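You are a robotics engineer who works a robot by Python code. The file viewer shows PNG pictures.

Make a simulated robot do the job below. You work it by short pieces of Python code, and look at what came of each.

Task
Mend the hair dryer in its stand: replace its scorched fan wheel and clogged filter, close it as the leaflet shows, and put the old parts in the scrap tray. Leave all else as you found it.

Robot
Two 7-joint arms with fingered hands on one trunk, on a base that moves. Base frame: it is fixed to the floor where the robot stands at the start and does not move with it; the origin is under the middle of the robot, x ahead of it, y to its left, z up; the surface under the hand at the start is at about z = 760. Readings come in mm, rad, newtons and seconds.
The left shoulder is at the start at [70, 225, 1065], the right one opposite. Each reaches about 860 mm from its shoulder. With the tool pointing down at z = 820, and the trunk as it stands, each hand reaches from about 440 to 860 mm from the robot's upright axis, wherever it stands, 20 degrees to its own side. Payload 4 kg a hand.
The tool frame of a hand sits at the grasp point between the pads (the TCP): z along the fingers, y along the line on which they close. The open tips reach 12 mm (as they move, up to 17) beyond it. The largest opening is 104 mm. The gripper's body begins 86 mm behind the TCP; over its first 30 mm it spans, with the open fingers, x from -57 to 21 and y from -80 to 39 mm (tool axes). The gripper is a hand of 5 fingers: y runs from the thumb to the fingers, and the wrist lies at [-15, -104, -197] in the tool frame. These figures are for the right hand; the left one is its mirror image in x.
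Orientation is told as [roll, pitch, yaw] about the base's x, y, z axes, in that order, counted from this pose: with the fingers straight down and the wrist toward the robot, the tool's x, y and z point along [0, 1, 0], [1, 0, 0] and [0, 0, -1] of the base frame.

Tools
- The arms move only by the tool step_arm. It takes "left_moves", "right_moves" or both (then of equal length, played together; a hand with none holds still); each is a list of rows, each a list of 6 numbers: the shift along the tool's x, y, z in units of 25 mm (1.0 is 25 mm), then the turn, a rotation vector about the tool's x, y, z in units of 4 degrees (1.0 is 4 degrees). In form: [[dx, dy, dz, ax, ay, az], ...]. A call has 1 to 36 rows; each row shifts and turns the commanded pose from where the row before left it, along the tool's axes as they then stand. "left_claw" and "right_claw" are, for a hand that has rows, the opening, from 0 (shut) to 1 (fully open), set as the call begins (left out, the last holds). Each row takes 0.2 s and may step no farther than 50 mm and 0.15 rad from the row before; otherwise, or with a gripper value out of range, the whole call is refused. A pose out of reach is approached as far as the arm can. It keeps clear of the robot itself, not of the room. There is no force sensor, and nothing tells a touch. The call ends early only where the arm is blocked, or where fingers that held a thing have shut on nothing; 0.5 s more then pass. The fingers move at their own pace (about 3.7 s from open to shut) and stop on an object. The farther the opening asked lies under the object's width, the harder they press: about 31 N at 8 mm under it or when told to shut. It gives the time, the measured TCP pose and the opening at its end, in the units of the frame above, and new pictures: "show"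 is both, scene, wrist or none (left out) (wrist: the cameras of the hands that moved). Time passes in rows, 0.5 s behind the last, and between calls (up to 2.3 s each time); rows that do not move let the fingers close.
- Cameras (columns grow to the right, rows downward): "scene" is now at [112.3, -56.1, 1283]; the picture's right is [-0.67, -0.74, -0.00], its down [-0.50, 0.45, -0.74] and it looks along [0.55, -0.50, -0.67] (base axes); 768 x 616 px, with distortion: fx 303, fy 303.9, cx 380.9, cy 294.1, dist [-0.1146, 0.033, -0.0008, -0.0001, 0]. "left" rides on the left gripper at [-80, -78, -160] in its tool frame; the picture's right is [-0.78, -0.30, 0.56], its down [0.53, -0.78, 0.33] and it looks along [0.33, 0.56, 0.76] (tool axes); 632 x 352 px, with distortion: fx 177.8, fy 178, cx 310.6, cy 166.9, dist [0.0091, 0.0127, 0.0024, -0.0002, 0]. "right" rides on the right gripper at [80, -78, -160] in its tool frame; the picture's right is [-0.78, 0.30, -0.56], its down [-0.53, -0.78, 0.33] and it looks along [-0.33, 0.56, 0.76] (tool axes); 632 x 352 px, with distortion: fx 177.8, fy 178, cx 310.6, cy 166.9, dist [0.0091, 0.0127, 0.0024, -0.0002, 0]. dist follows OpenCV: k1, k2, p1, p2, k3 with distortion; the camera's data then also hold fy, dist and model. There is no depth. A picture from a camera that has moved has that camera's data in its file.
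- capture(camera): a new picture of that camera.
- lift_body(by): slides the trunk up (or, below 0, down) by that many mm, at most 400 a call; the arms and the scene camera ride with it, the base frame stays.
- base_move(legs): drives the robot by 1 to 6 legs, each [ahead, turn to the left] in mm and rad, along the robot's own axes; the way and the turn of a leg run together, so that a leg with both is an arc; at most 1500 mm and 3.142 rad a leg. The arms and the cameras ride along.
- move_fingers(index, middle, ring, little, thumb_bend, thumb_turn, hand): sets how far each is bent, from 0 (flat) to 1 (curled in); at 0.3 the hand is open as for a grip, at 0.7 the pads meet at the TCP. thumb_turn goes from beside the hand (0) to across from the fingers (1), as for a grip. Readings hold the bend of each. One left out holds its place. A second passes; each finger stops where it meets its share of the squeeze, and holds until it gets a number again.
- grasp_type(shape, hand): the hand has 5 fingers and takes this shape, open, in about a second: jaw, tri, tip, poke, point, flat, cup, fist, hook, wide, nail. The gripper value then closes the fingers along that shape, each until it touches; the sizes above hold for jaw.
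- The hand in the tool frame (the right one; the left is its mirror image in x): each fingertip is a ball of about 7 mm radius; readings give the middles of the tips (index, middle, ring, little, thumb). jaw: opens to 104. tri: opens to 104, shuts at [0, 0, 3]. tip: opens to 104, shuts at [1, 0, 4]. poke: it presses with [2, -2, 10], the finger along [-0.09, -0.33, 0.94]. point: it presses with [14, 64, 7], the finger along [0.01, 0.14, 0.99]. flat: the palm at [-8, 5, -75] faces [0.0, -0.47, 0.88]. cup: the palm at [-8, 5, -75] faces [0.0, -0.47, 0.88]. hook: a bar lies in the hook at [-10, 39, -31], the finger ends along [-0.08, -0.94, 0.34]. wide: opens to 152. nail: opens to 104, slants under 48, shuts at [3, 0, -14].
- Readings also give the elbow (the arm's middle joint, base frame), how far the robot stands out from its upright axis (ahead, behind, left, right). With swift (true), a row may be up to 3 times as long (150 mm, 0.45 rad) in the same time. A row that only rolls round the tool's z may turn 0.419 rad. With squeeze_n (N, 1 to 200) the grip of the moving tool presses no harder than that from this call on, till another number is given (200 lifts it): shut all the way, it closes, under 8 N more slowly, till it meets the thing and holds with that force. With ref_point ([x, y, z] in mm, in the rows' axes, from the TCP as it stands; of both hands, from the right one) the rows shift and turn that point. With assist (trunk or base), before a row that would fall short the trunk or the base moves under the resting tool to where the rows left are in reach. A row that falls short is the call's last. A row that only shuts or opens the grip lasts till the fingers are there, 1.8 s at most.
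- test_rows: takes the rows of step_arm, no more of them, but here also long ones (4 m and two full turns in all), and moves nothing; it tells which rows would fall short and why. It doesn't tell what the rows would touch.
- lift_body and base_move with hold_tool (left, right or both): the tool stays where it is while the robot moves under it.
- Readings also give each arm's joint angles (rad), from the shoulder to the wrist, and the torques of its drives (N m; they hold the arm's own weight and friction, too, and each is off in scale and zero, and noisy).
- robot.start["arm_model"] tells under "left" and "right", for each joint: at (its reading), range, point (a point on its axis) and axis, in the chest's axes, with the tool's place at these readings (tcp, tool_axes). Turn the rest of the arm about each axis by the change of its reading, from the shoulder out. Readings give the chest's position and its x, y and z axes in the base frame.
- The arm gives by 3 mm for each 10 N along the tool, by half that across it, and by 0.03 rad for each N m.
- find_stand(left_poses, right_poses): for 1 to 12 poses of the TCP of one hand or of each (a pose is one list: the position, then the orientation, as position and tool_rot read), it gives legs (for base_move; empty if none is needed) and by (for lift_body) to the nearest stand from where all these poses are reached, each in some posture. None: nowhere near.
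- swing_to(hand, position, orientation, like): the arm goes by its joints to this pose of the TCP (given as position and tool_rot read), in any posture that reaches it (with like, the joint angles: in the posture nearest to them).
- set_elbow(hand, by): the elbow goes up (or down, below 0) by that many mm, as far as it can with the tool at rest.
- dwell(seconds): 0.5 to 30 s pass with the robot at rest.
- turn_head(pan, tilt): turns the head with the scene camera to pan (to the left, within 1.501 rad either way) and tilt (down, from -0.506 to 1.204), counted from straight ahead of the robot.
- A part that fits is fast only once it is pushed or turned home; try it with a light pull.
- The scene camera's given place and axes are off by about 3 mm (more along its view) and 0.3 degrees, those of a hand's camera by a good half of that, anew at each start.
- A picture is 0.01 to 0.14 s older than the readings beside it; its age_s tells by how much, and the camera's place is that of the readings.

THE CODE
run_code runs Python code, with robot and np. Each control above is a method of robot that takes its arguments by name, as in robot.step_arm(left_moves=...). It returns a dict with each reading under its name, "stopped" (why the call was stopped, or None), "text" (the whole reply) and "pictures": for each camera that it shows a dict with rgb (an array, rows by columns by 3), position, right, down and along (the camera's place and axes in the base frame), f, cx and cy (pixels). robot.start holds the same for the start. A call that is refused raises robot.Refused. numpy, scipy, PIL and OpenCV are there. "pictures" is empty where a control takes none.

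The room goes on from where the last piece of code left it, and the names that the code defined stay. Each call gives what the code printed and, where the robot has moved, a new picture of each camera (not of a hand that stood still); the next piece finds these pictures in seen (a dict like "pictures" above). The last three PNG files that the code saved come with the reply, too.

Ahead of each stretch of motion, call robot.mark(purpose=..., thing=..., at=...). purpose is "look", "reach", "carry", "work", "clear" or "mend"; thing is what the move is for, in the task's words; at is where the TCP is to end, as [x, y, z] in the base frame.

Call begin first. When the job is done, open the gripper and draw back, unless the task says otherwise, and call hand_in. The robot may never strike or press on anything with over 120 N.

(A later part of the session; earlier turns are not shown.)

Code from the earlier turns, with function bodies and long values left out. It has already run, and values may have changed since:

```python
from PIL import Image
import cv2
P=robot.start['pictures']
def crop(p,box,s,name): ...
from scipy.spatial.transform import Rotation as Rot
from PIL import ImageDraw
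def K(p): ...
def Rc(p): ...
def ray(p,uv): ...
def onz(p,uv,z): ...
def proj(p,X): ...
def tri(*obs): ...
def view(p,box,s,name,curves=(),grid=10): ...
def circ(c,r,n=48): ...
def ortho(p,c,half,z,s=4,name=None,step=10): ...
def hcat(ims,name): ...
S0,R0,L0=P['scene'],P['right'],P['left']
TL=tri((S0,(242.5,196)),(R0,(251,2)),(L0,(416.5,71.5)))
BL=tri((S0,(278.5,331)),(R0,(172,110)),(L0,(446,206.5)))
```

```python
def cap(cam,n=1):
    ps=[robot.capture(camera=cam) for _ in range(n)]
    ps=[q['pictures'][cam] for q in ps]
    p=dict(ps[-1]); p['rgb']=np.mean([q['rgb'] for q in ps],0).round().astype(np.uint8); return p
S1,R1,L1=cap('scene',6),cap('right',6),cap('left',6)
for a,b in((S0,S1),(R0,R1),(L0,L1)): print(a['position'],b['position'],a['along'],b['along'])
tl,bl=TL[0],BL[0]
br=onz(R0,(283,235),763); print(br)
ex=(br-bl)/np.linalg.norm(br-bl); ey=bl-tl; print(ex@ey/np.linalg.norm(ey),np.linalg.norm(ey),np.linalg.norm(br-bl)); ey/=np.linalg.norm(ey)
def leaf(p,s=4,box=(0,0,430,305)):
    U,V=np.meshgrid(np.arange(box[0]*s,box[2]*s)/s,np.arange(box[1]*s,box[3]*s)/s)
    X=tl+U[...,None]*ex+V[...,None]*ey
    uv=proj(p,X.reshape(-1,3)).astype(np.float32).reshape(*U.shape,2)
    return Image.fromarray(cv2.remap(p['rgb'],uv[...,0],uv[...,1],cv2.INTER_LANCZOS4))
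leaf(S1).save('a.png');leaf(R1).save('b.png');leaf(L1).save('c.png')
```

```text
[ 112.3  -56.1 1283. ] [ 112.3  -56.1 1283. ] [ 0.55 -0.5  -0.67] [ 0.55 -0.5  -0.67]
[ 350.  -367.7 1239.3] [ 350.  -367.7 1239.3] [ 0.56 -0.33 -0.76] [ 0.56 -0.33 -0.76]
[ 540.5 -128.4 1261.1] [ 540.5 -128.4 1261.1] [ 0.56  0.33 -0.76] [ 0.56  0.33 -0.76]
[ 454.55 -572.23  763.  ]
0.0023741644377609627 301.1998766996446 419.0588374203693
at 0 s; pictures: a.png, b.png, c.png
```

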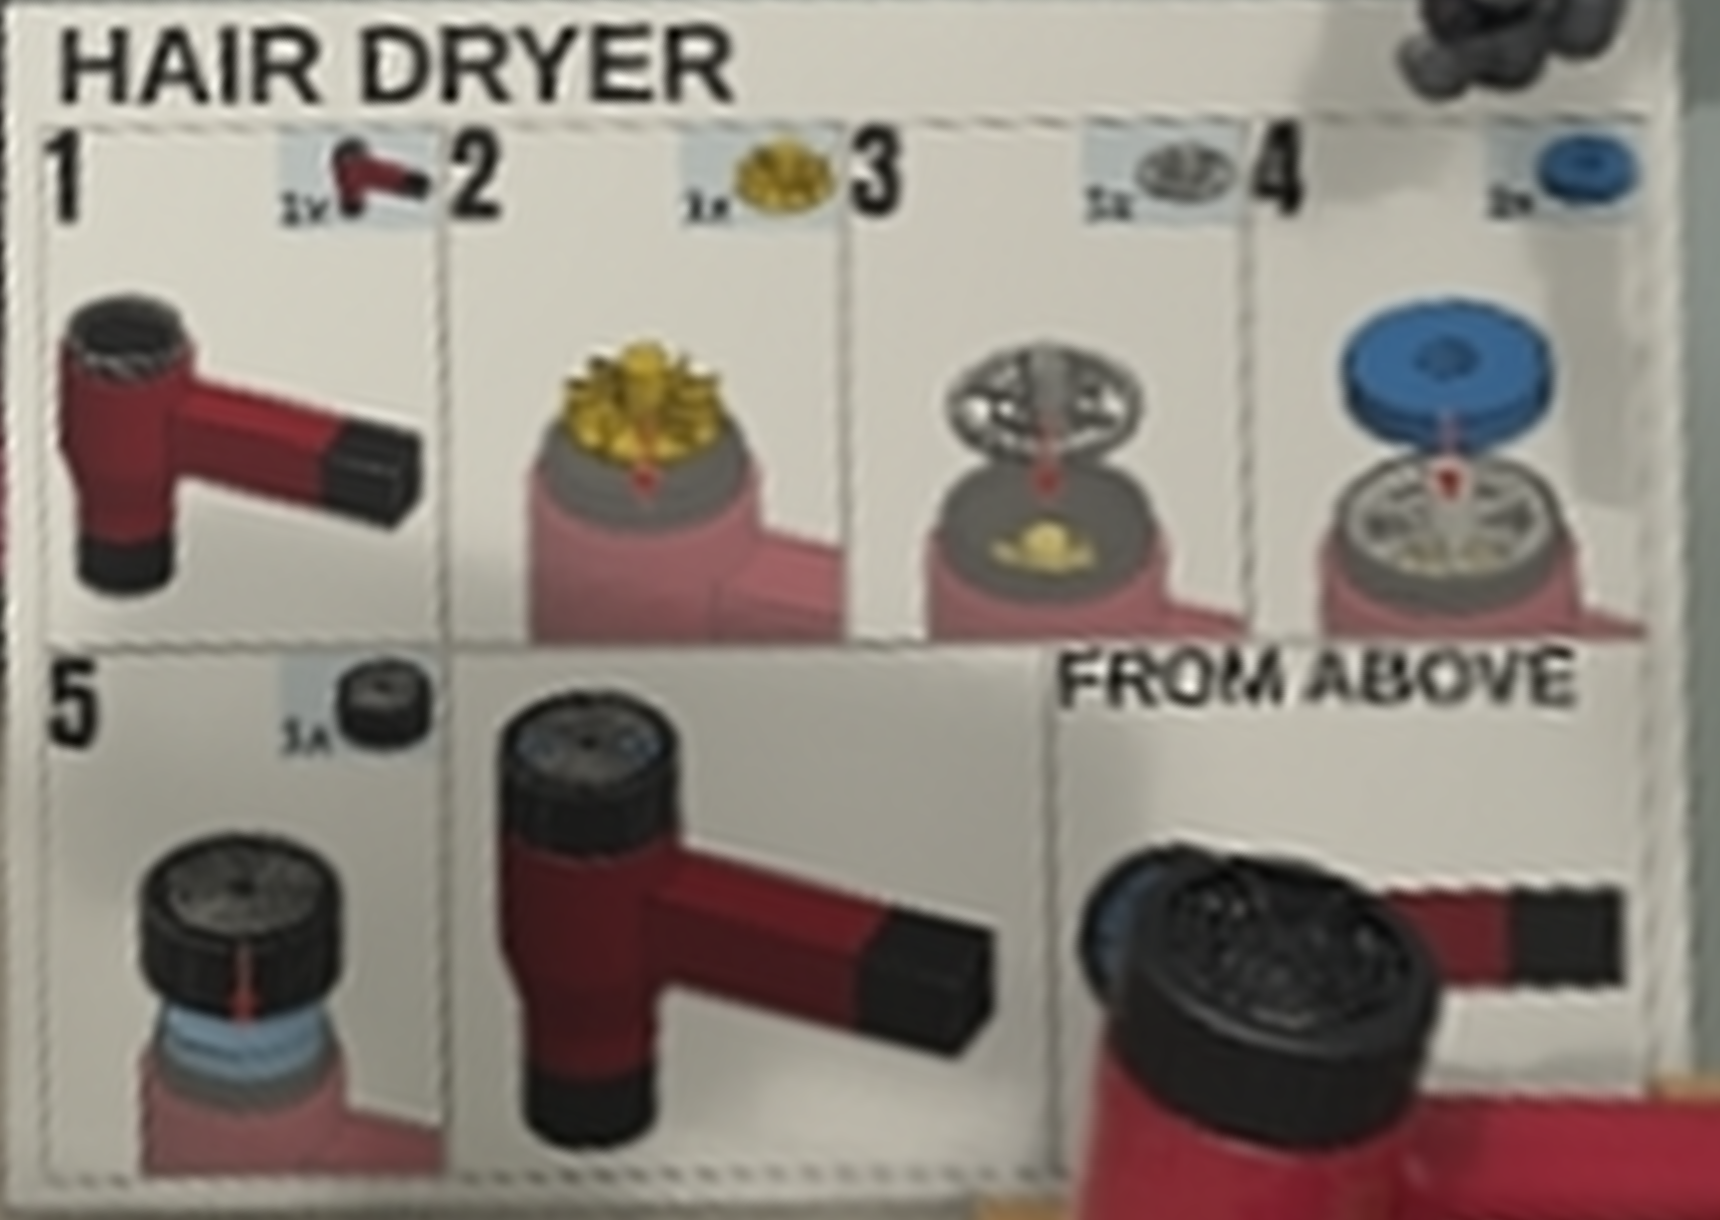

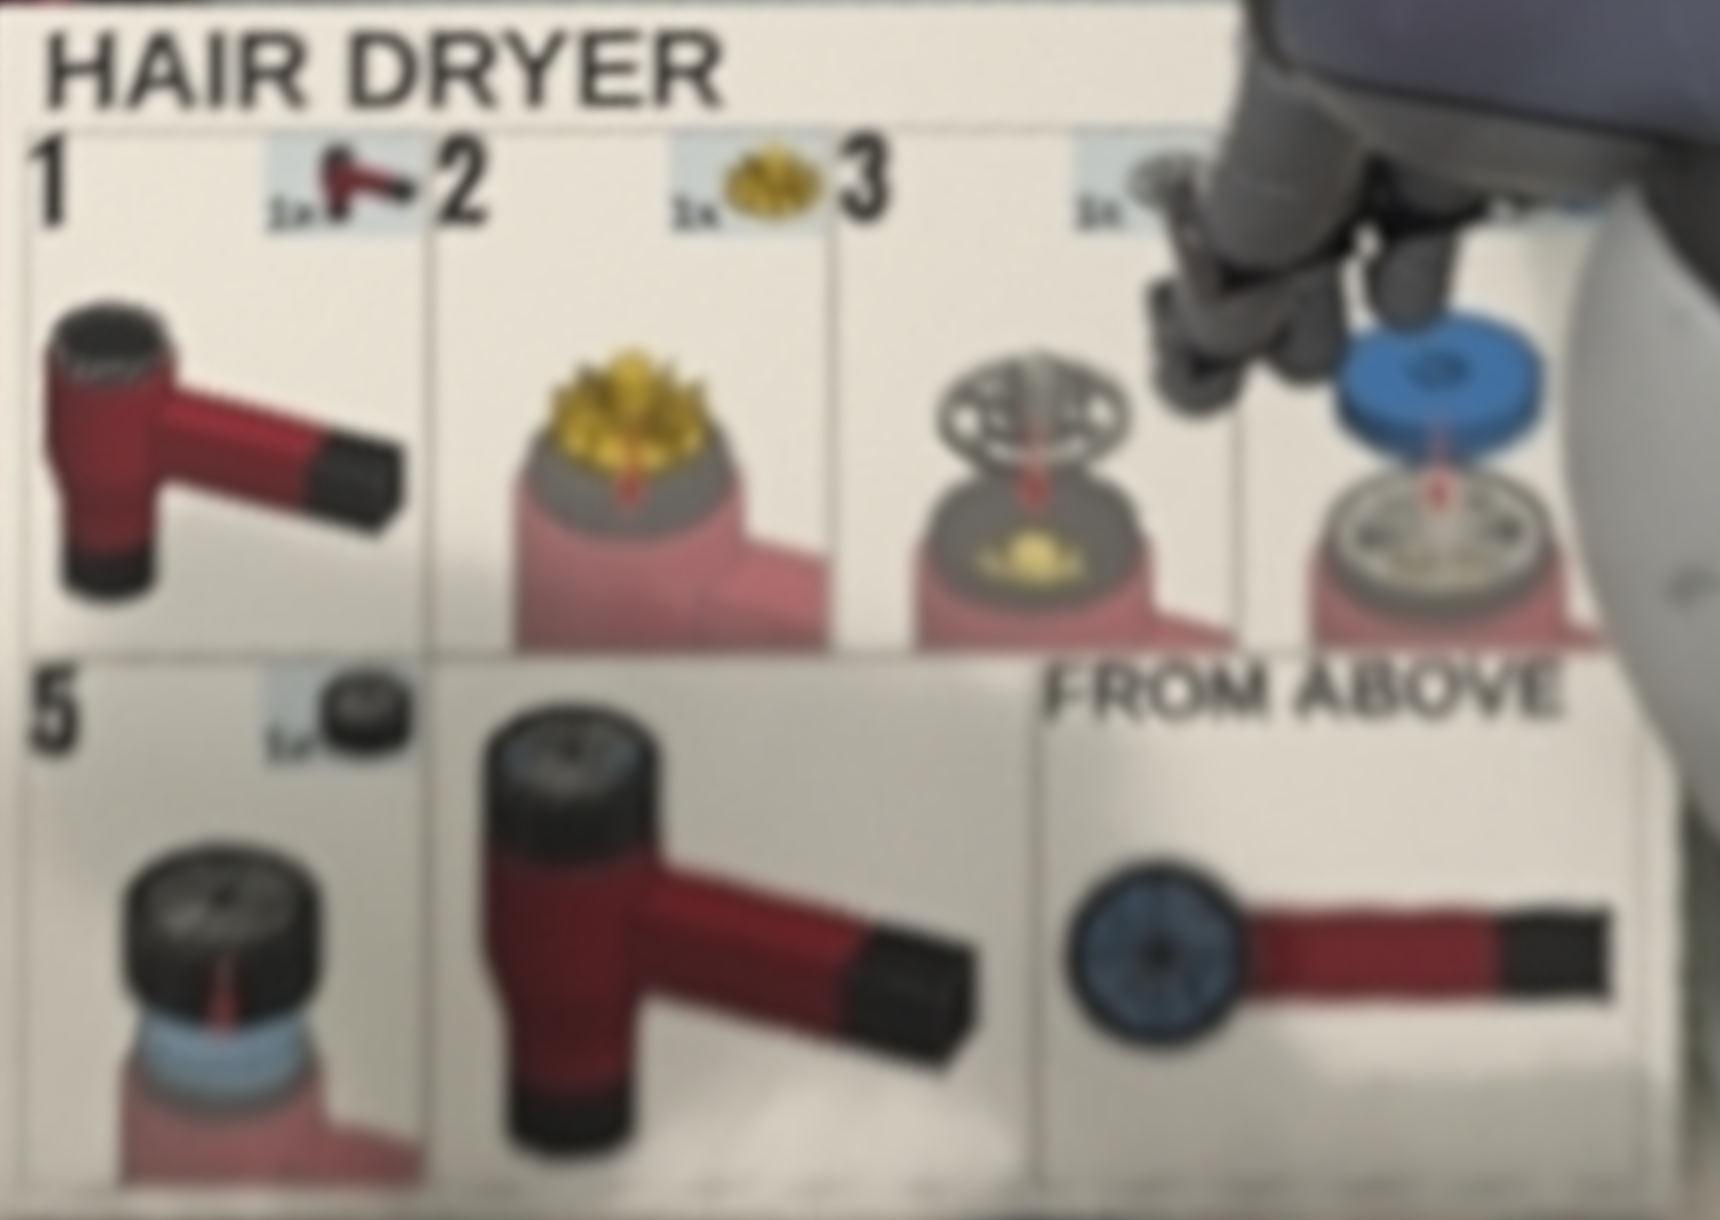

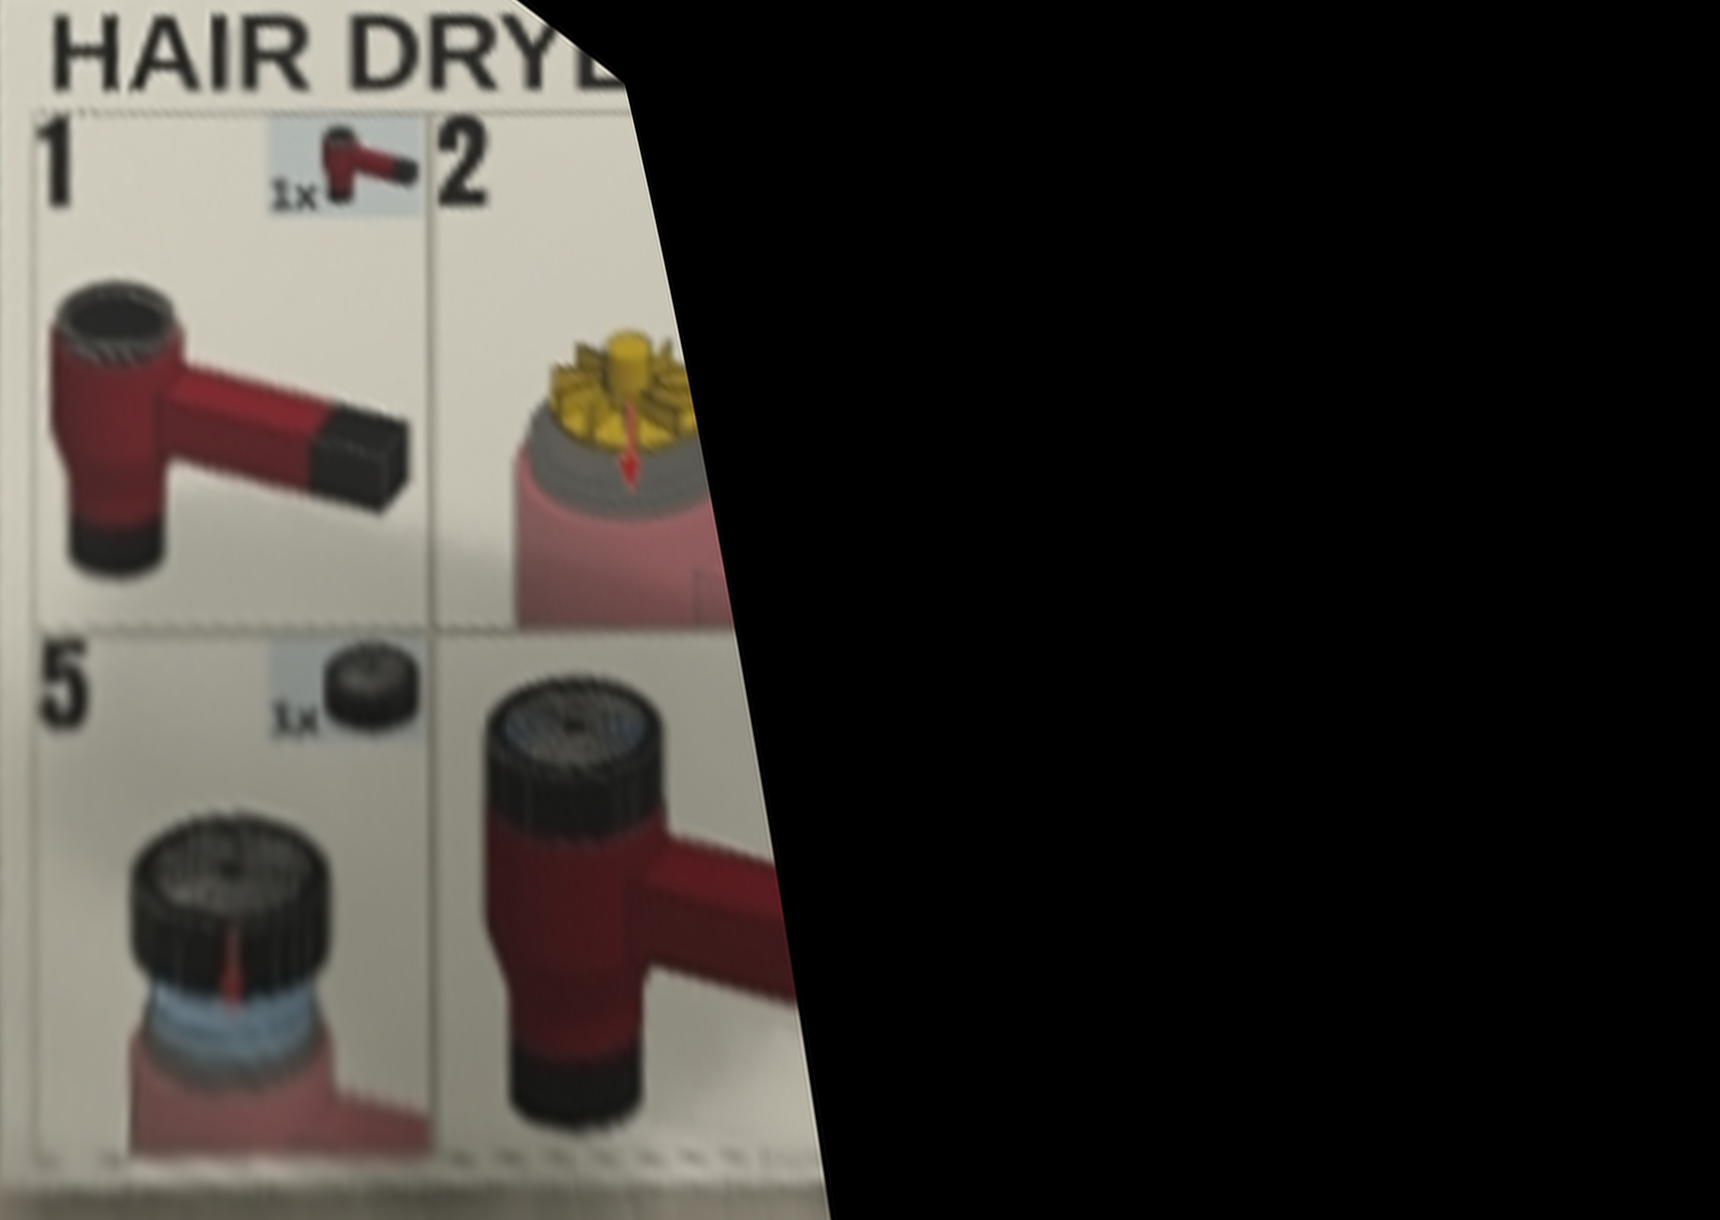

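```python
from scipy.spatial.transform import Slerp
from scipy.optimize import least_squares
B0=np.array([[0,1,0],[1,0,0],[0,0,-1.]]).T
def Rt(yaw=0,pitch=0,roll=0): return Rot.from_euler('xyz',[roll,pitch,yaw],degrees=True).as_matrix()@B0
def Rread(r,h='right'): return Rot.from_euler('xyz',r[h+'_tool_rot']).as_matrix()@B0
CMD={'right':[np.array([428.5,-449.4,1079.7]),Rt(0)],'left':[np.array(robot.start['left_position']),Rt(0)]}
def rows_of(poses,start):
    p,R=start;rows=[]
    for q,Q in poses:
        rows.append(list(R.T@(q-p)/25)+list(np.degrees(Rot.from_matrix(R.T@Q).as_rotvec())/4)); p,R=q,Q
    return [[float(x) for x in r] for r in rows]
def path(start,wps,R1=None,v=32,w=0.11,blend=25,acc=10):
    p0,Ra=start; R1=Ra if R1 is None else R1
    W=[np.array(p0,float)]+[np.array(x,float) for x in wps]
    pts=[W[0]]
    for i in range(1,len(W)-1):
        a,b,c=W[i-1:i+2];la,lc=np.linalg.norm(a-b),np.linalg.norm(c-b)
        A=b+(a-b)/la*min(blend,la/2);C=b+(c-b)/lc*min(blend,lc/2)
        pts+=[(1-t)**2*A+2*t*(1-t)*b+t*t*C for t in np.linspace(0,1,12)]
    pts=np.array(pts+[W[-1]]);s=np.r_[0,np.cumsum(np.linalg.norm(np.diff(pts,axis=0),axis=1))];L=s[-1]
    ang=Rot.from_matrix(Ra.T@R1).magnitude(); k=max(1,v/acc)
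    for n in range(1,200):
        i=np.arange(n);st=np.minimum(np.minimum(i+1,n-i),k);st=st/st.sum()
        if st.max()*L<=v+1e-6 and st[0]*L<=acc+1e-6 and st.max()*ang<=w: break
    u=np.clip(np.cumsum(st),0,1);sl=Slerp([0,1],Rot.from_matrix([Ra,R1]))
    return [(np.array([np.interp(x*L,s,pts[:,j]) for j in range(3)]),sl(x).as_matrix()) for x in u]
LOG=[]
def rep(r,h='right'):
    p=np.array(r[h+'_position']);dR=Rot.from_matrix(Rread(r,h)@CMD[h][1].T).as_rotvec()
    print('t',r['time_s'],'stop',r['stopped'],'pos',p,'err',p-CMD[h][0],'roterr deg',np.degrees(dR),'w',r[h+'_width'])
    print(' tips',r[h+'_fingertips'],'bend',r[h+'_bend']);print(' q',r[h+'_joint angles'],'tq',r[h+'_joint torques'],'elbow',r[h+'_elbow'],'chest',r['chest position'])
    LOG.append((r,CMD[h][0].copy(),CMD[h][1].copy()))
def go(wps,R1=None,claw=None,h='right',pre=0,post=0,sq=None,show=None,**kw):
    ps=path(CMD[h],wps,R1,**kw) if wps is not None else []
    rows=[[0.]*6]*pre+rows_of(ps,CMD[h])+[[0.]*6]*post
    a={h+'_moves':rows}
    if claw is not None:a[h+'_claw']=float(claw)
    if sq is not None:a['squeeze_n']=sq
    if show:a['show']=show
    r=robot.step_arm(**a)
    if ps:CMD[h]=[ps[-1][0],ps[-1][1]]
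    print(len(rows),'rows');rep(r,h);return r
for yaw in (0,20):
    poses=[(np.array(x,float),Rt(yaw)) for x in [(427,-392,970),(427,-392,890),(427,-392,970),(380,-260,850),(380,-260,772),(280,-383,900),(280,-383,780),(506,-128,850),(506,-128,780),(466,-185,772)]]
    print(robot.test_rows(right_moves=rows_of(poses,CMD['right']))['text'])
hcat([view(S1,(380,255,425,300),16,None,[circ((427.4,-392.1,925),28.5),circ((427.4,-392.1,899),28.5)]),view(R1,(200,178,255,230),14,None,[circ((427.4,-392.1,925),28.5),circ((427.4,-392.1,899),28.5)])],'a.png')
view(S1,(380,40,530,215),6,'b.png')
```

```text
right hand would fall short: row 4, 5, 6, 7, 8 (row 4: joint 4 at its end (1 is at the shoulder); short by 53.0 mm and 0.0 rad; another posture of the arm reaches the last pose; with assist the robot looks for a place from which the rows are in reach)
right fingertips at the last pose, as now bent (base frame): [[524.0, -178.0, 769.0], [525.0, -195.0, 768.0], [525.0, -212.0, 772.0], [523.0, -227.0, 791.0], [407.0, -184.0, 770.0]]
right hand would fall short: row 4, 6, 7 (row 4: joint 4 at its end (1 is at the shoulder); short by 6.0 mm and 0.0 rad; another posture of the arm reaches the last pose; with assist the robot looks for a place from which the rows are in reach)
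right fingertips at the last pose, as now bent (base frame): [[518.0, -159.0, 769.0], [525.0, -175.0, 768.0], [531.0, -191.0, 772.0], [534.0, -205.0, 791.0], [410.0, -205.0, 770.0]]
at 0 s; pictures: scene, a.png, b.png
```

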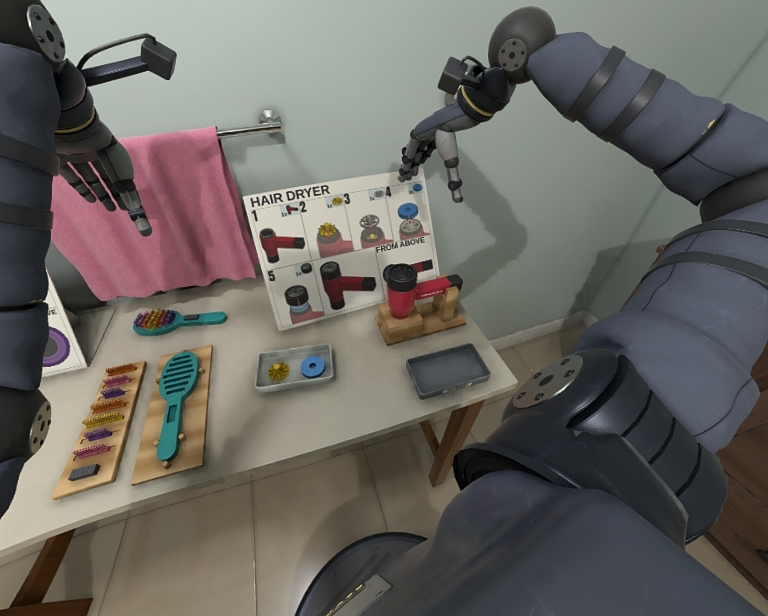

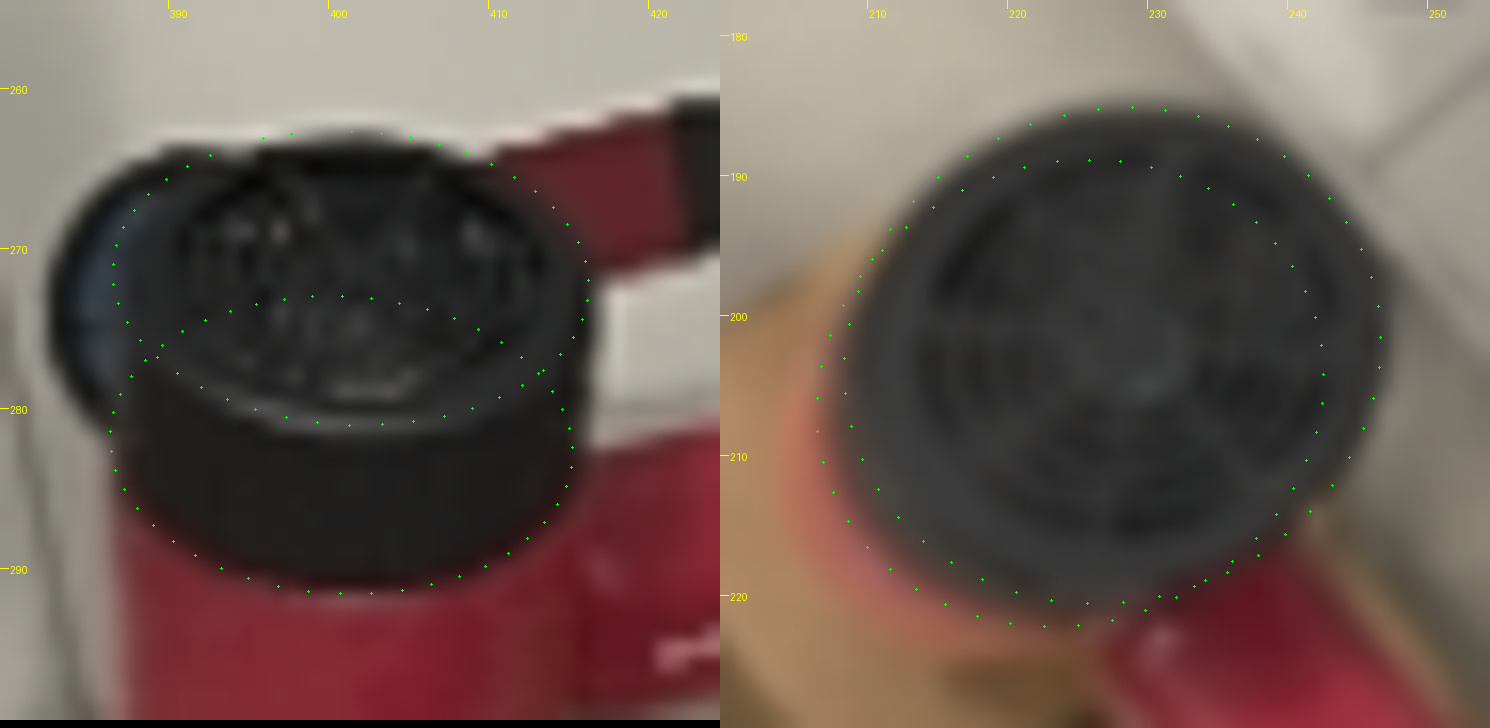

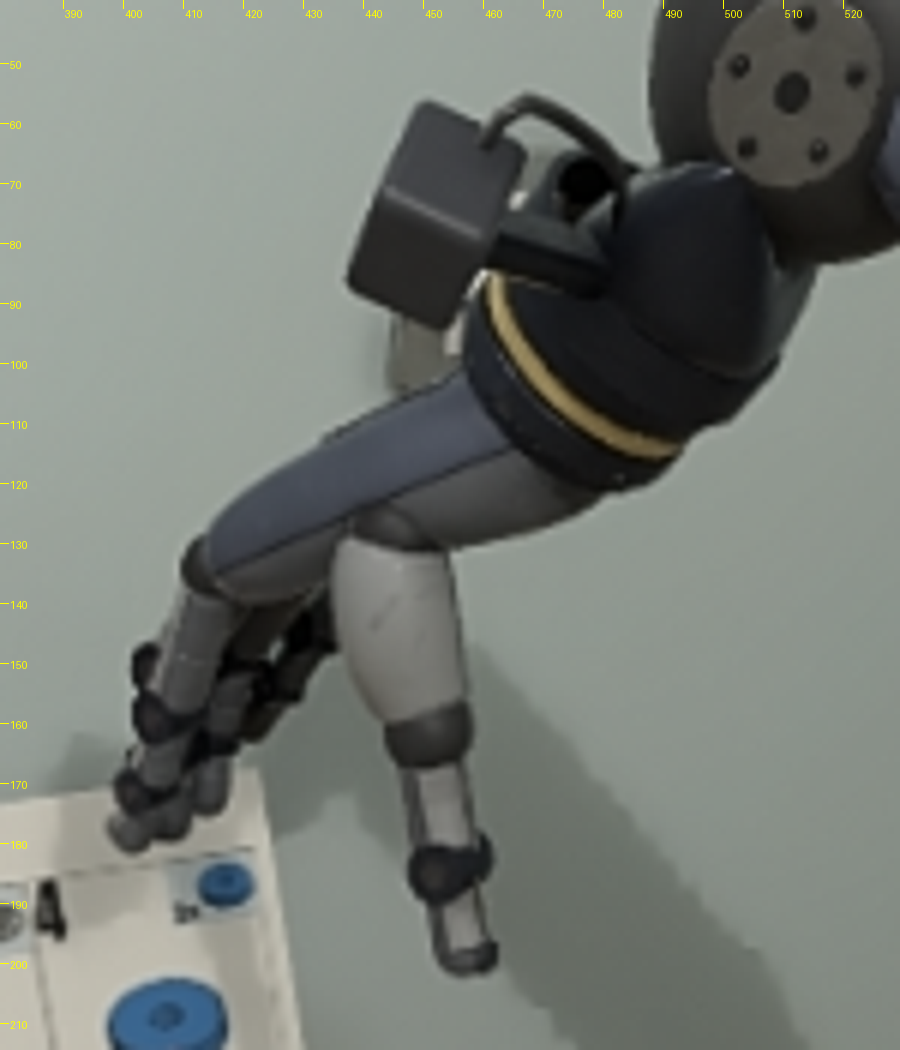

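```python
for yaw in (30,35,40,45):
    poses=[(np.array(x,float),Rt(yaw)) for x in [(427,-392,970),(427,-392,890),(427,-392,970),(390,-265,930),(390,-265,860),(390,-265,772),(390,-265,860),(280,-383,900),(280,-383,860),(280,-383,780),(280,-383,860),(506,-128,850),(506,-128,780),(466,-185,772)]]
    print(yaw,robot.test_rows(right_moves=rows_of(poses,CMD['right']))['text'])
```

```text
30 every row is in reach
right fingertips at the last pose, as now bent (base frame): [[513.0, -150.0, 769.0], [522.0, -165.0, 768.0], [531.0, -179.0, 772.0], [537.0, -193.0, 791.0], [415.0, -214.0, 770.0]]
35 every row is in reach
right fingertips at the last pose, as now bent (base frame): [[510.0, -146.0, 769.0], [520.0, -160.0, 768.0], [530.0, -173.0, 772.0], [537.0, -187.0, 791.0], [417.0, -218.0, 770.0]]
40 every row is in reach
right fingertips at the last pose, as now bent (base frame): [[506.0, -143.0, 769.0], [518.0, -155.0, 768.0], [529.0, -168.0, 772.0], [537.0, -181.0, 791.0], [421.0, -222.0, 770.0]]
45 every row is in reach
right fingertips at the last pose, as now bent (base frame): [[502.0, -139.0, 769.0], [515.0, -151.0, 768.0], [527.0, -163.0, 772.0], [536.0, -175.0, 791.0], [424.0, -226.0, 770.0]]
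at 0 s; pictures: scene
```

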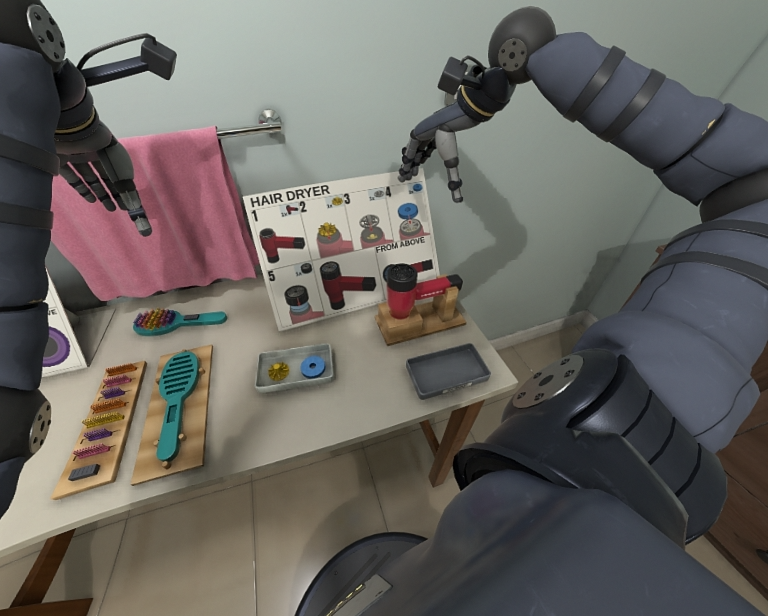

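```python
RY=Rt(30); tx,ty=RY[:,0],RY[:,1]
AX=np.array([427.4,-392.3,0]); Z=np.array([0,0,1.])
robot.mark(purpose='reach',thing='end cap of the hair dryer',at=[426,-390,914])
r=robot.grasp_type(shape='tri',hand='right'); rep(r)
r=go([AX+2.5*tx+955*Z],RY,claw=0.8)
S2,R2=cap('scene',4),cap('right',4); r2=r
cv=[circ((427.4,-392.3,925),28.5),circ((427.4,-392.3,899),28.5)]
def around(p,X,half,s,curves=(),name=None):
    u,v=proj(p,X)[0].round().astype(int); return view(p,(u-half,v-half,u+half,v+half),s,name,curves)
def tips(r,h='right'): return np.array(r[h+'_position'])+np.array(r[h+'_fingertips'])@Rread(r,h).T
hcat([around(S2,AX+925*Z,45,9,cv+[tips(r)]),around(R2,AX+935*Z,68,6,cv+[tips(r)])],'a.png')
```

```text
t 0.9 stop None pos [ 428.6 -449.5 1079.5] err [ 0.1 -0.1 -0.2] roterr deg [ 0.06 -0.06 -0.06] w 102.2
 tips [[7.7, 58.5, 2.9], [-9.6, 59.0, 4.1], [-24.9, -7.8, -50.7], [-36.1, -8.5, -55.5], [-0.2, -58.7, 2.0]] bend [0.31, 0.3, 0.92, 0.92, 0.3, 0.97]
 q [0.452, 1.868, 0.019, 1.89, 1.798, -1.312, 0.323] tq [5.05, 11.64, 5.89, -2.22, -0.28, 0.65, 0.01] elbow [44.3, -542.6, 1164.6] chest [0.5, -0.6, 1065.3]
8 rows
t 3.0 stop None pos [ 426.5 -391.3  953.6] err [ 0.35 -1.17 -1.4 ] roterr deg [-0.23 -0.07  0.14] w 84.9
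 tips [[8.1, 47.7, 3.4], [-9.1, 49.7, 4.6], [-25.0, -7.3, -54.9], [-37.3, -8.0, -61.6], [0.3, -49.2, 3.1]] bend [0.38, 0.38, 0.95, 0.96, 0.37, 0.98]
 q [0.717, 1.751, -0.529, 2.049, 1.876, -1.044, -0.162] tq [4.95, 9.06, 6.32, -0.7, 0.03, 0.76, 0.08] elbow [49.5, -547.3, 1115.4] chest [0.5, -0.6, 1065.3]
at 3 s; pictures: scene, right, a.png
```

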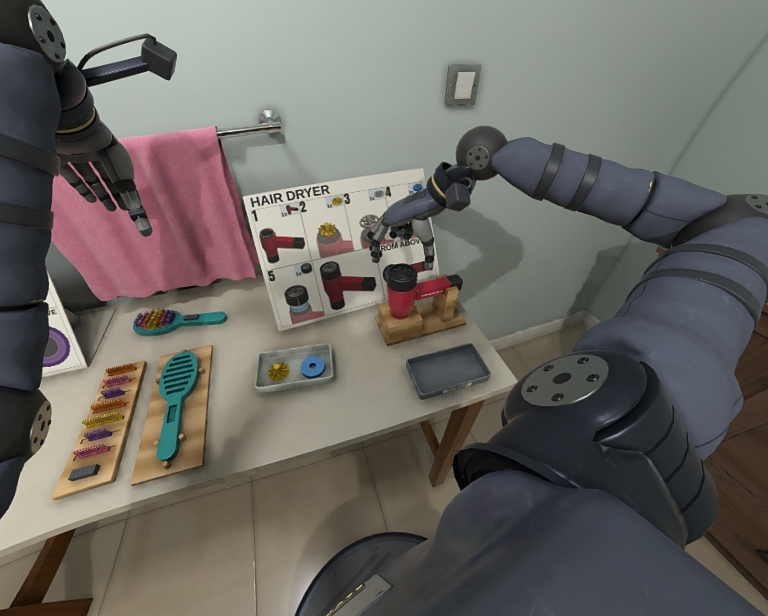

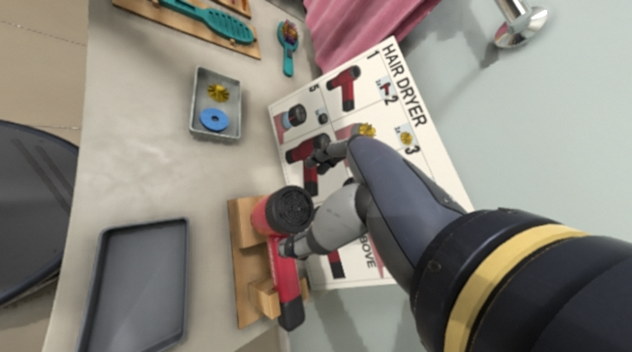

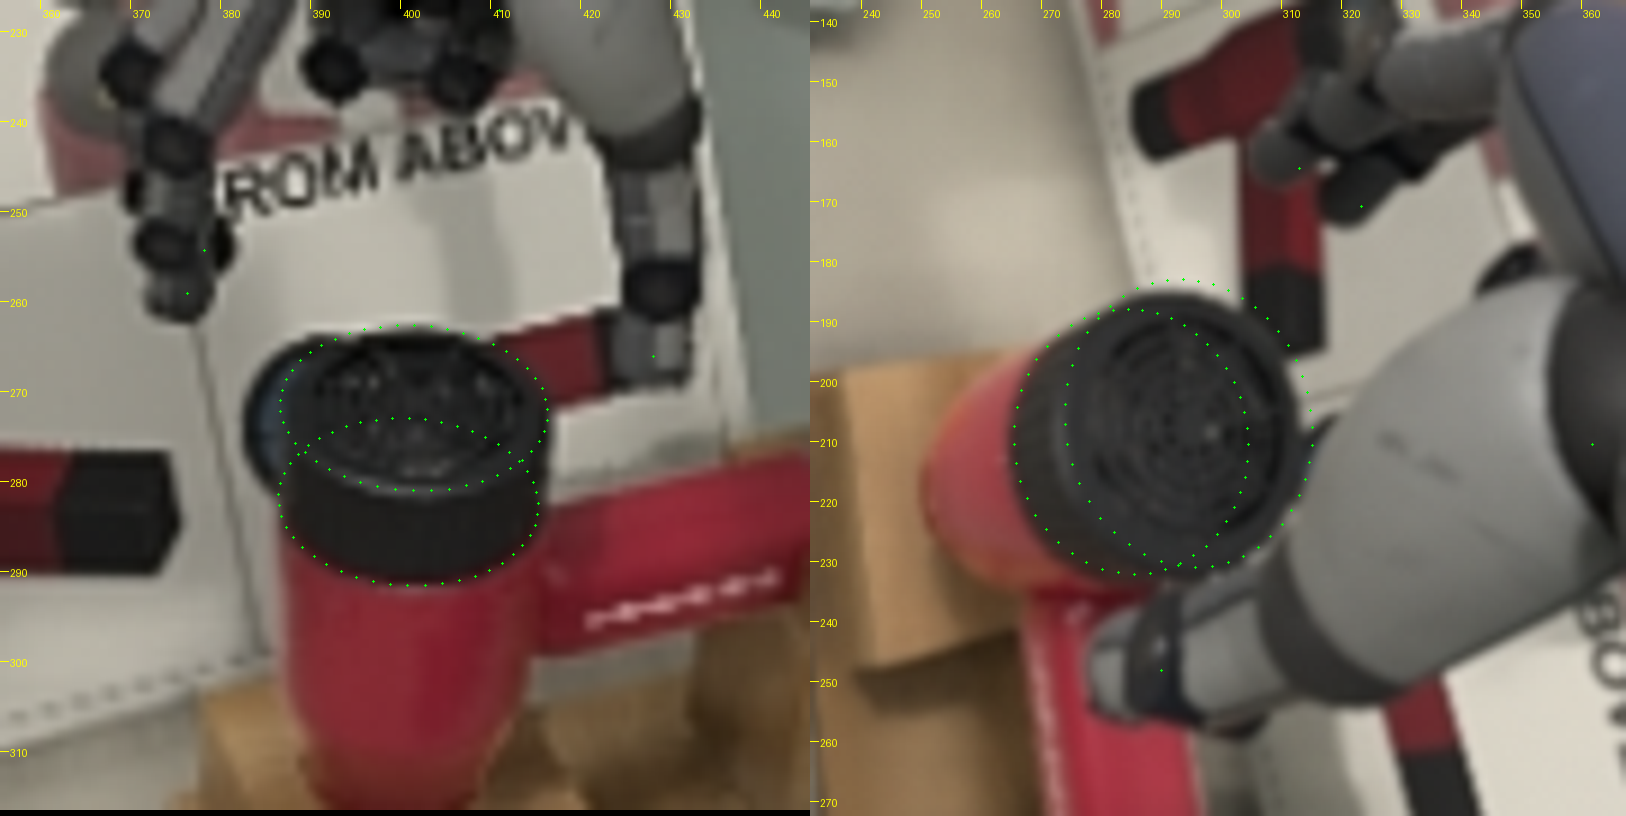

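```python
def mount(p,r,h='right'):
    R=Rread(r,h); return R.T@(p['position']-np.array(r[h+'_position'])), Rc(p)@R
print(mount(R1,robot.start)[0],mount(R2,r2)[0]); print(S1['position'],S2['position'],np.array(S1['along'])*100,np.array(S2['along'])*100)
V={'S1':('scene',S1,robot.start),'R1':('right',R1,robot.start),'L1':('left',L1,robot.start),'S2':('scene',S2,r2),'R2':('right',R2,r2)}
def patch(p,X,e1,e2,half,s=2):
    a=np.arange(-half*s,half*s+1)/s;U,W=np.meshgrid(a,a)
    uv=proj(p,(X+U[...,None]*e1+W[...,None]*e2).reshape(-1,3)).astype(np.float32).reshape(*U.shape,2)
    H,Wd=p['rgb'].shape[:2]
    if (X-p['position'])@p['along']<30 or uv[...,0].min()<0 or uv[...,1].min()<0 or uv[...,0].max()>Wd-1 or uv[...,1].max()>H-1: return None
    return cv2.GaussianBlur(cv2.remap(p['rgb'].astype(np.float32),uv[...,0],uv[...,1],cv2.INTER_CUBIC),(0,0),1.5)
def match(ref,p,X,e1,e2,half=20,m=9,s=2,thr=0.93):
    A=patch(ref,X,e1,e2,half,s);Bp=patch(p,X,e1,e2,half+m,s)
    if A is None or Bp is None: return None
    c=cv2.matchTemplate(Bp,A,cv2.TM_CCOEFF_NORMED);j,i=np.unravel_index(c.argmax(),c.shape)
    if c.max()<thr or min(i,j)==0 or max(i,j)==c.shape[0]-1: return None
    g=np.array([c[j,i+1]-c[j,i-1],c[j+1,i]-c[j-1,i]])/2
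    hxy=(c[j+1,i+1]+c[j-1,i-1]-c[j+1,i-1]-c[j-1,i+1])/4
    Hh=np.array([[c[j,i+1]+c[j,i-1]-2*c[j,i],hxy],[hxy,c[j+1,i]+c[j-1,i]-2*c[j,i]]])
    d=-np.linalg.solve(Hh,g)
    if np.abs(d).max()>1.5: return None
    return proj(p,X+((i+d[0])/s-m)*e1+((j+d[1])/s-m)*e2)[0]
EX,EY=np.array([1.,0,0]),np.array([0,1.,0])
FE=[(tl+u/4*ex+v/4*ey,ex,ey,hf) for u,v,hf in [(130,75,16),(270,75,16),(430,75,16),(560,75,16),(690,75,16),(90,170,16),(370,180,20),(470,180,18),(790,180,20),(880,180,18),(1190,175,20),(1280,175,18),(1580,175,18),(125,340,20),(360,460,20),(125,550,20),(640,400,25),(1045,400,27),(1045,540,25),(1450,370,28),(1450,520,28),(80,710,16),(385,705,18),(240,900,28),(240,1030,25),(590,760,25),(920,980,24),(590,1100,20),(1130,680,16),(1300,680,16),(1500,680,16)]]
FE+=[(np.array([466.3,-185.2,772]),EX,EY,26),(np.array([506.1,-127.6,770]),EX,EY,22)]
OBS={}
def addview(k):
    n=0
    for i,(X,e1,e2,hf) in enumerate(FE[:-1]):
        uv=match(S1,V[k][1],X,e1,e2,hf)
        if uv is not None: OBS[(k,i)]=uv;n+=1
    print(k,n)
for k in V:addview(k)
hcat([view(R1,(300,135,350,180),14,None,[tips(robot.start)],5),view(R2,(295,140,345,185),14,None,[tips(r2)],5)],'a.png')
hcat([view(R1,(265,230,315,275),14,None,[tips(robot.start)],5),view(R2,(265,225,315,270),14,None,[tips(r2)],5)],'b.png')
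hcat([view(S1,(390,160,470,210),10,None,[tips(robot.start)],5),view(S2,(360,230,440,280),10,None,[tips(r2)],5)],'c.png')
```

```text
[  81.88  -78.52 -159.8 ] [  82.44  -77.15 -161.65]
[ 112.3  -56.1 1283. ] [ 112.3  -56.1 1283. ] [ 55.1  -49.51 -67.18] [ 55.11 -49.5  -67.18]
S1 32
R1 25
L1 14
S2 25
R2 18
at 3 s; pictures: a.png, b.png, c.png
```

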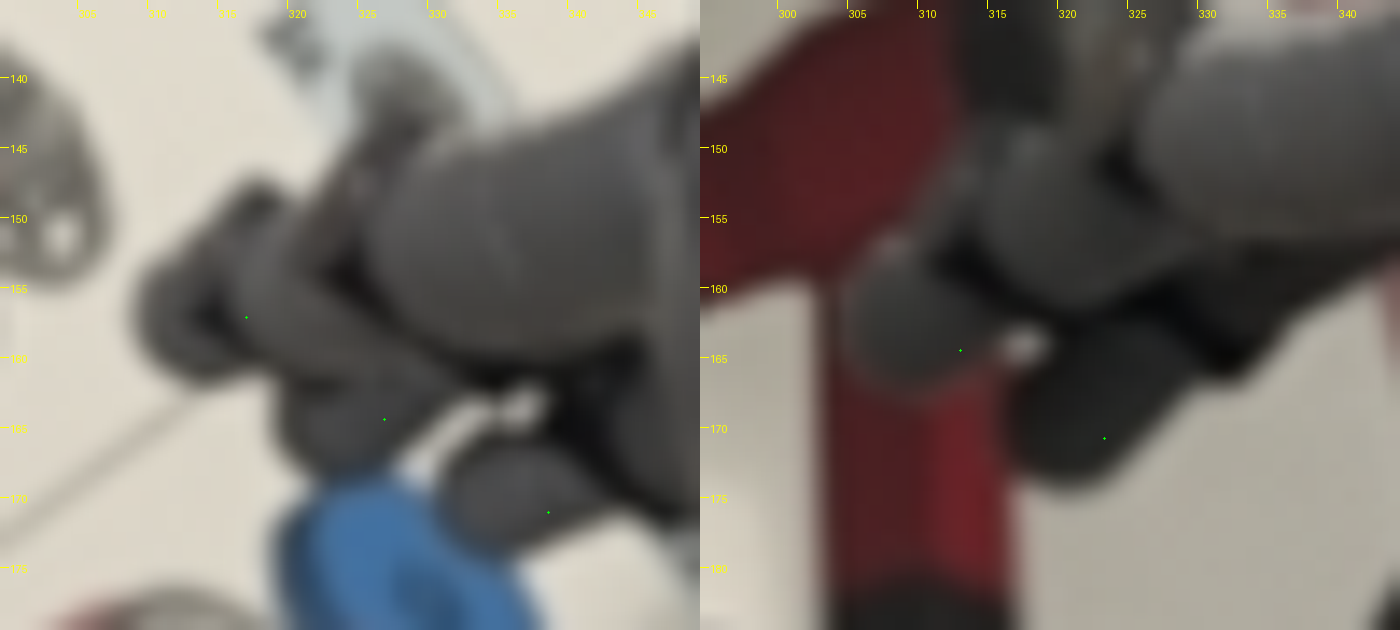

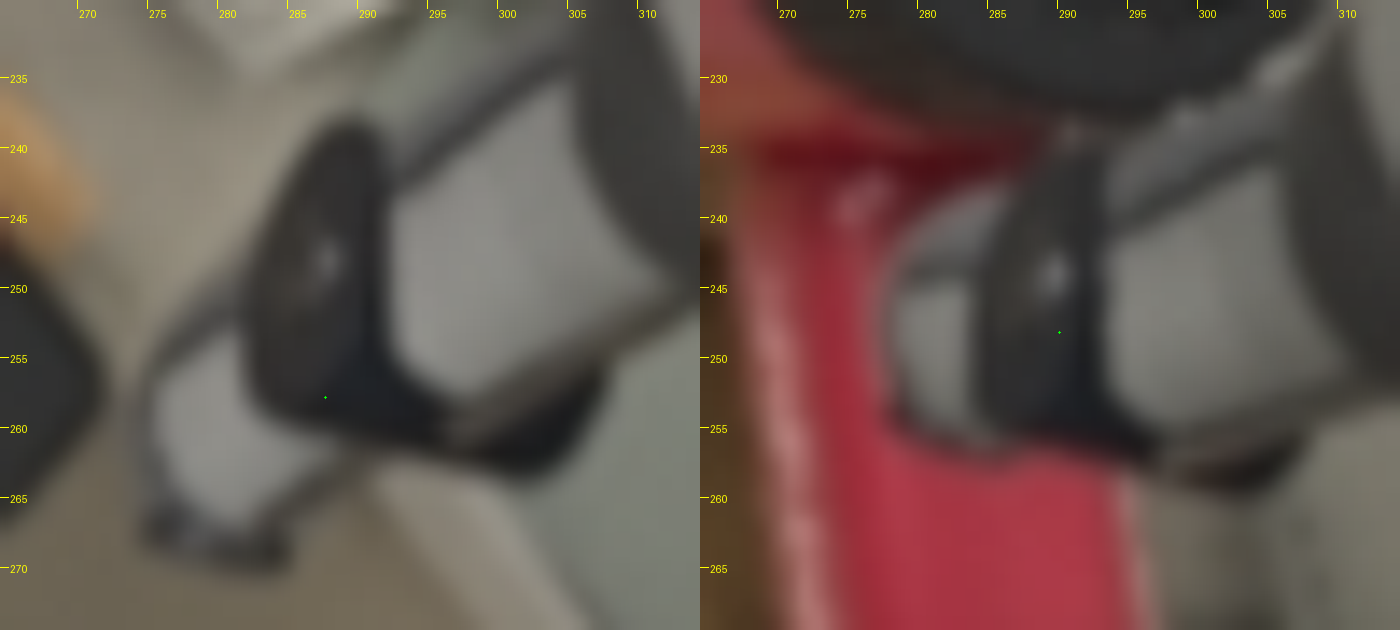

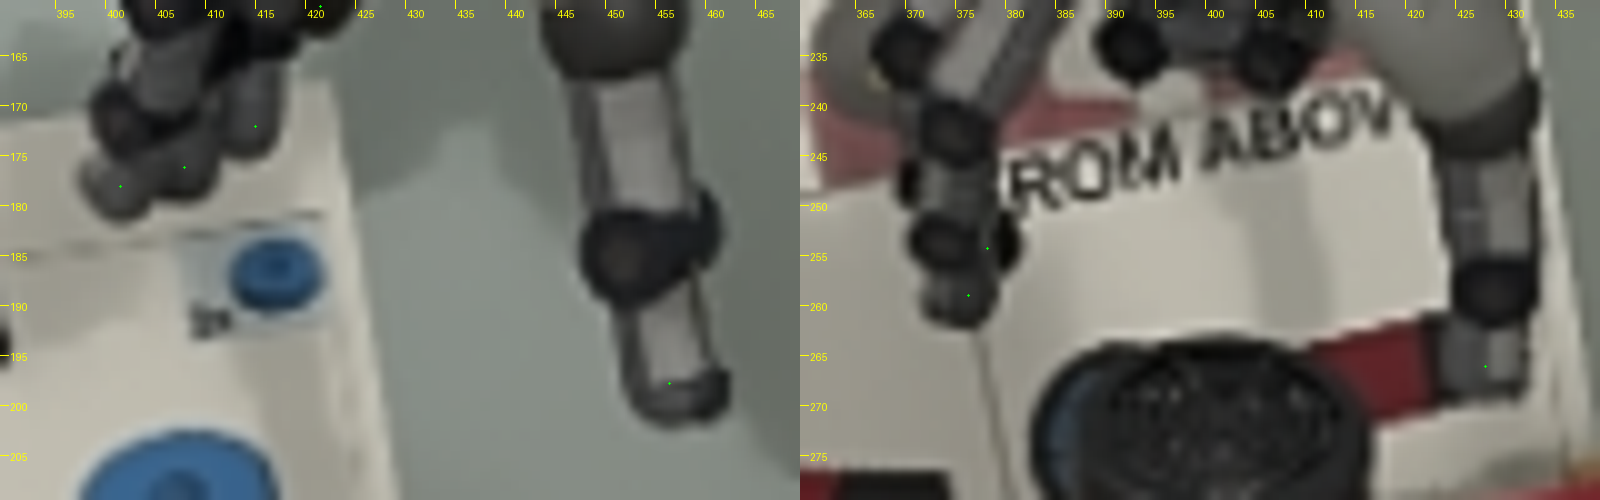

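```python
q=robot.capture(camera='right'); print(q['text']); print(q.keys()); print(q['pictures']['right']['position'],R2['position'])
```

```text
taken
dict_keys(['stopped', 'text', 'taken', 'pictures'])
[ 318.2 -358.1 1115. ] [ 318.2 -358.1 1115. ]
at 3 s; pictures: none, as the robot has not moved
```

```python
MT,MR=mount(R1,robot.start)   # given mount of right camera
def tcp_of(p):
    U,_,Wt=np.linalg.svd(Rc(p).T@MR);R=U@Wt; return p['position']-R@MT,R
def adj(p,d):
    q=dict(p);R=Rc(p);q['position']=np.array(p['position'])+R.T@d[:3]
    R=Rot.from_rotvec(np.radians(d[3:6])).as_matrix()@R;q['right'],q['down'],q['along']=R;return q
TIPOBS=[('R1','R1',[6.7,58.4,2.9],(313.8,157.0)),('R1','R1',[-10.8,59.2,4.0],(323.7,164.0)),('R1','R1',[-28.5,58.5,0.2],(335.3,169.8)),
 ('R2','R2',[8.1,47.7,3.4],(309.6,163.0)),('R2','R2',[-9.1,49.7,4.6],(320.8,169.6)),
 ('S1','R1',[6.7,58.4,2.9],(401.2,178.0)),('S1','R1',[-10.8,59.2,4.0],(407.7,176.0)),('S1','R1',[-28.5,58.5,0.2],(414.0,171.8)),('S2','R2',[8.1,47.7,3.4],(375.2,258.6))]
MAN={'c1':{'S1':(387.3,343.7),'R1':(182,212)},'c2':{'S1':(465.7,322.3),'R1':(239.3,281)},'c3':{'S1':(388.3,327.5),'R1':(188,209),'R2':(237.3,198)},'c4':{'S1':(422,318.5),'R1':(212.7,238.2),'R2':(239.7,248.3)}}
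CAL={'scene':np.zeros(6),'right':np.zeros(6),'left':np.zeros(6)};DV={}
def bundle():
    ks=list(V);pts={}
    for (k,i),uv in OBS.items(): pts.setdefault(i,{})[k]=(uv,0.2)
    for n,o in MAN.items(): pts[n]={k:(np.array(uv),0.6) for k,uv in o.items()}
    pts={i:o for i,o in pts.items() if len({V[k][0] if V[k][0]=='scene' else k for k in o})>1};ids=list(pts)
    X0=np.array([tri(*[(V[k][1],uv) for k,(uv,_) in pts[i].items()])[0] for i in ids])
    per={k:([j for j,i in enumerate(ids) if k in pts[i]]) for k in ks}
    cams=['scene','right','left'];pri=np.r_[2.5,2.5,4,.25,.25,.25,[1.5,1.5,2.2,.15,.15,.15]*2]
    pv=np.concatenate([[.1]*3+[.02]*3 if V[k][0]=='scene' else [.5]*3+[.08]*3 for k in ks])
    def f(x):
        C=dict(zip(cams,x[:18].reshape(3,6)));D=dict(zip(ks,x[18:18+6*len(ks)].reshape(-1,6)));X=x[18+6*len(ks):].reshape(-1,3)
        out=[x[:18]/pri,x[18:18+6*len(ks)]/pv];A={k:adj(adj(V[k][1],D[k]),C[V[k][0]]) for k in ks}
        for k in ks:
            J=per[k]
            if J: out.append(((proj(A[k],X[J])-np.array([pts[ids[j]][k][0] for j in J]))/np.array([[pts[ids[j]][k][1]] for j in J])).ravel())
        for k,kr,t,uv in TIPOBS:
            o,R=tcp_of(adj(V[kr][1],D[kr]));out.append((proj(A[k],o+R@t)[0]-uv)/0.7)
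        return np.concatenate(out)
    s=least_squares(f,np.r_[np.zeros(18+6*len(ks)),X0.ravel()],loss='soft_l1',x_scale='jac',max_nfev=25)
    CAL.update(zip(cams,s.x[:18].reshape(3,6)));DV.update(zip(ks,s.x[18:18+6*len(ks)].reshape(-1,6)))
    print('rms',np.sqrt(np.mean(s.fun**2)),CAL,'tipres',s.fun[-2*len(TIPOBS):]*.7)
    return dict(zip(ids,s.x[18+6*len(ks):].reshape(-1,3)))
def C(k): return adj(adj(V[k][1],DV.get(k,np.zeros(6))),CAL[V[k][0]])
XP=bundle();print(DV,{k:v for k,v in XP.items() if isinstance(k,str) or k>30})
print(tri((C('S1'),(402,271.5)),(C('R1'),(228.3,202)),(C('R2'),(293,207))))
```

```text
rms 0.4275470293168915 {'scene': array([-0.05,  0.71, -0.04, -0.08,  0.02, -0.22]), 'right': array([4.55, 0.23, 1.28, 0.1 , 0.06, 0.03]), 'left': array([ 0.36,  1.5 , -3.2 ,  0.04, -0.04, -0.09])} tipres [-0.1  -0.39  0.06 -0.05  0.22  0.87  0.47 -0.36 -0.25 -0.46  0.03  0.1  -0.06  0.22  0.63  0.24  0.53 -0.  ]
{'S1': array([-0.  , -0.  , -0.01, -0.  ,  0.  , -0.  ]), 'R1': array([ 0.05, -0.11, -0.26, -0.  ,  0.03, -0.01]), 'L1': array([ 0.04,  0.12, -0.1 ,  0.01, -0.01, -0.02]), 'S2': array([ 0.  ,  0.  ,  0.01,  0.  , -0.  , -0.  ]), 'R2': array([ 0.06,  0.09,  0.38,  0.02, -0.01,  0.03])} {'c1': array([ 407.61, -338.47,  769.86]), 'c2': array([ 330.2 , -515.32,  769.36]), 'c3': array([ 412.01, -346.17,  811.97]), 'c4': array([ 380.6 , -415.3 ,  813.47])}
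(array([ 429.32, -395.29,  922.07]), [array([-0.1,  0.1]), array([-0.3,  0.2]), array([0.5, 0.2])])
at 3 s; pictures: none, as the robot has not moved
```

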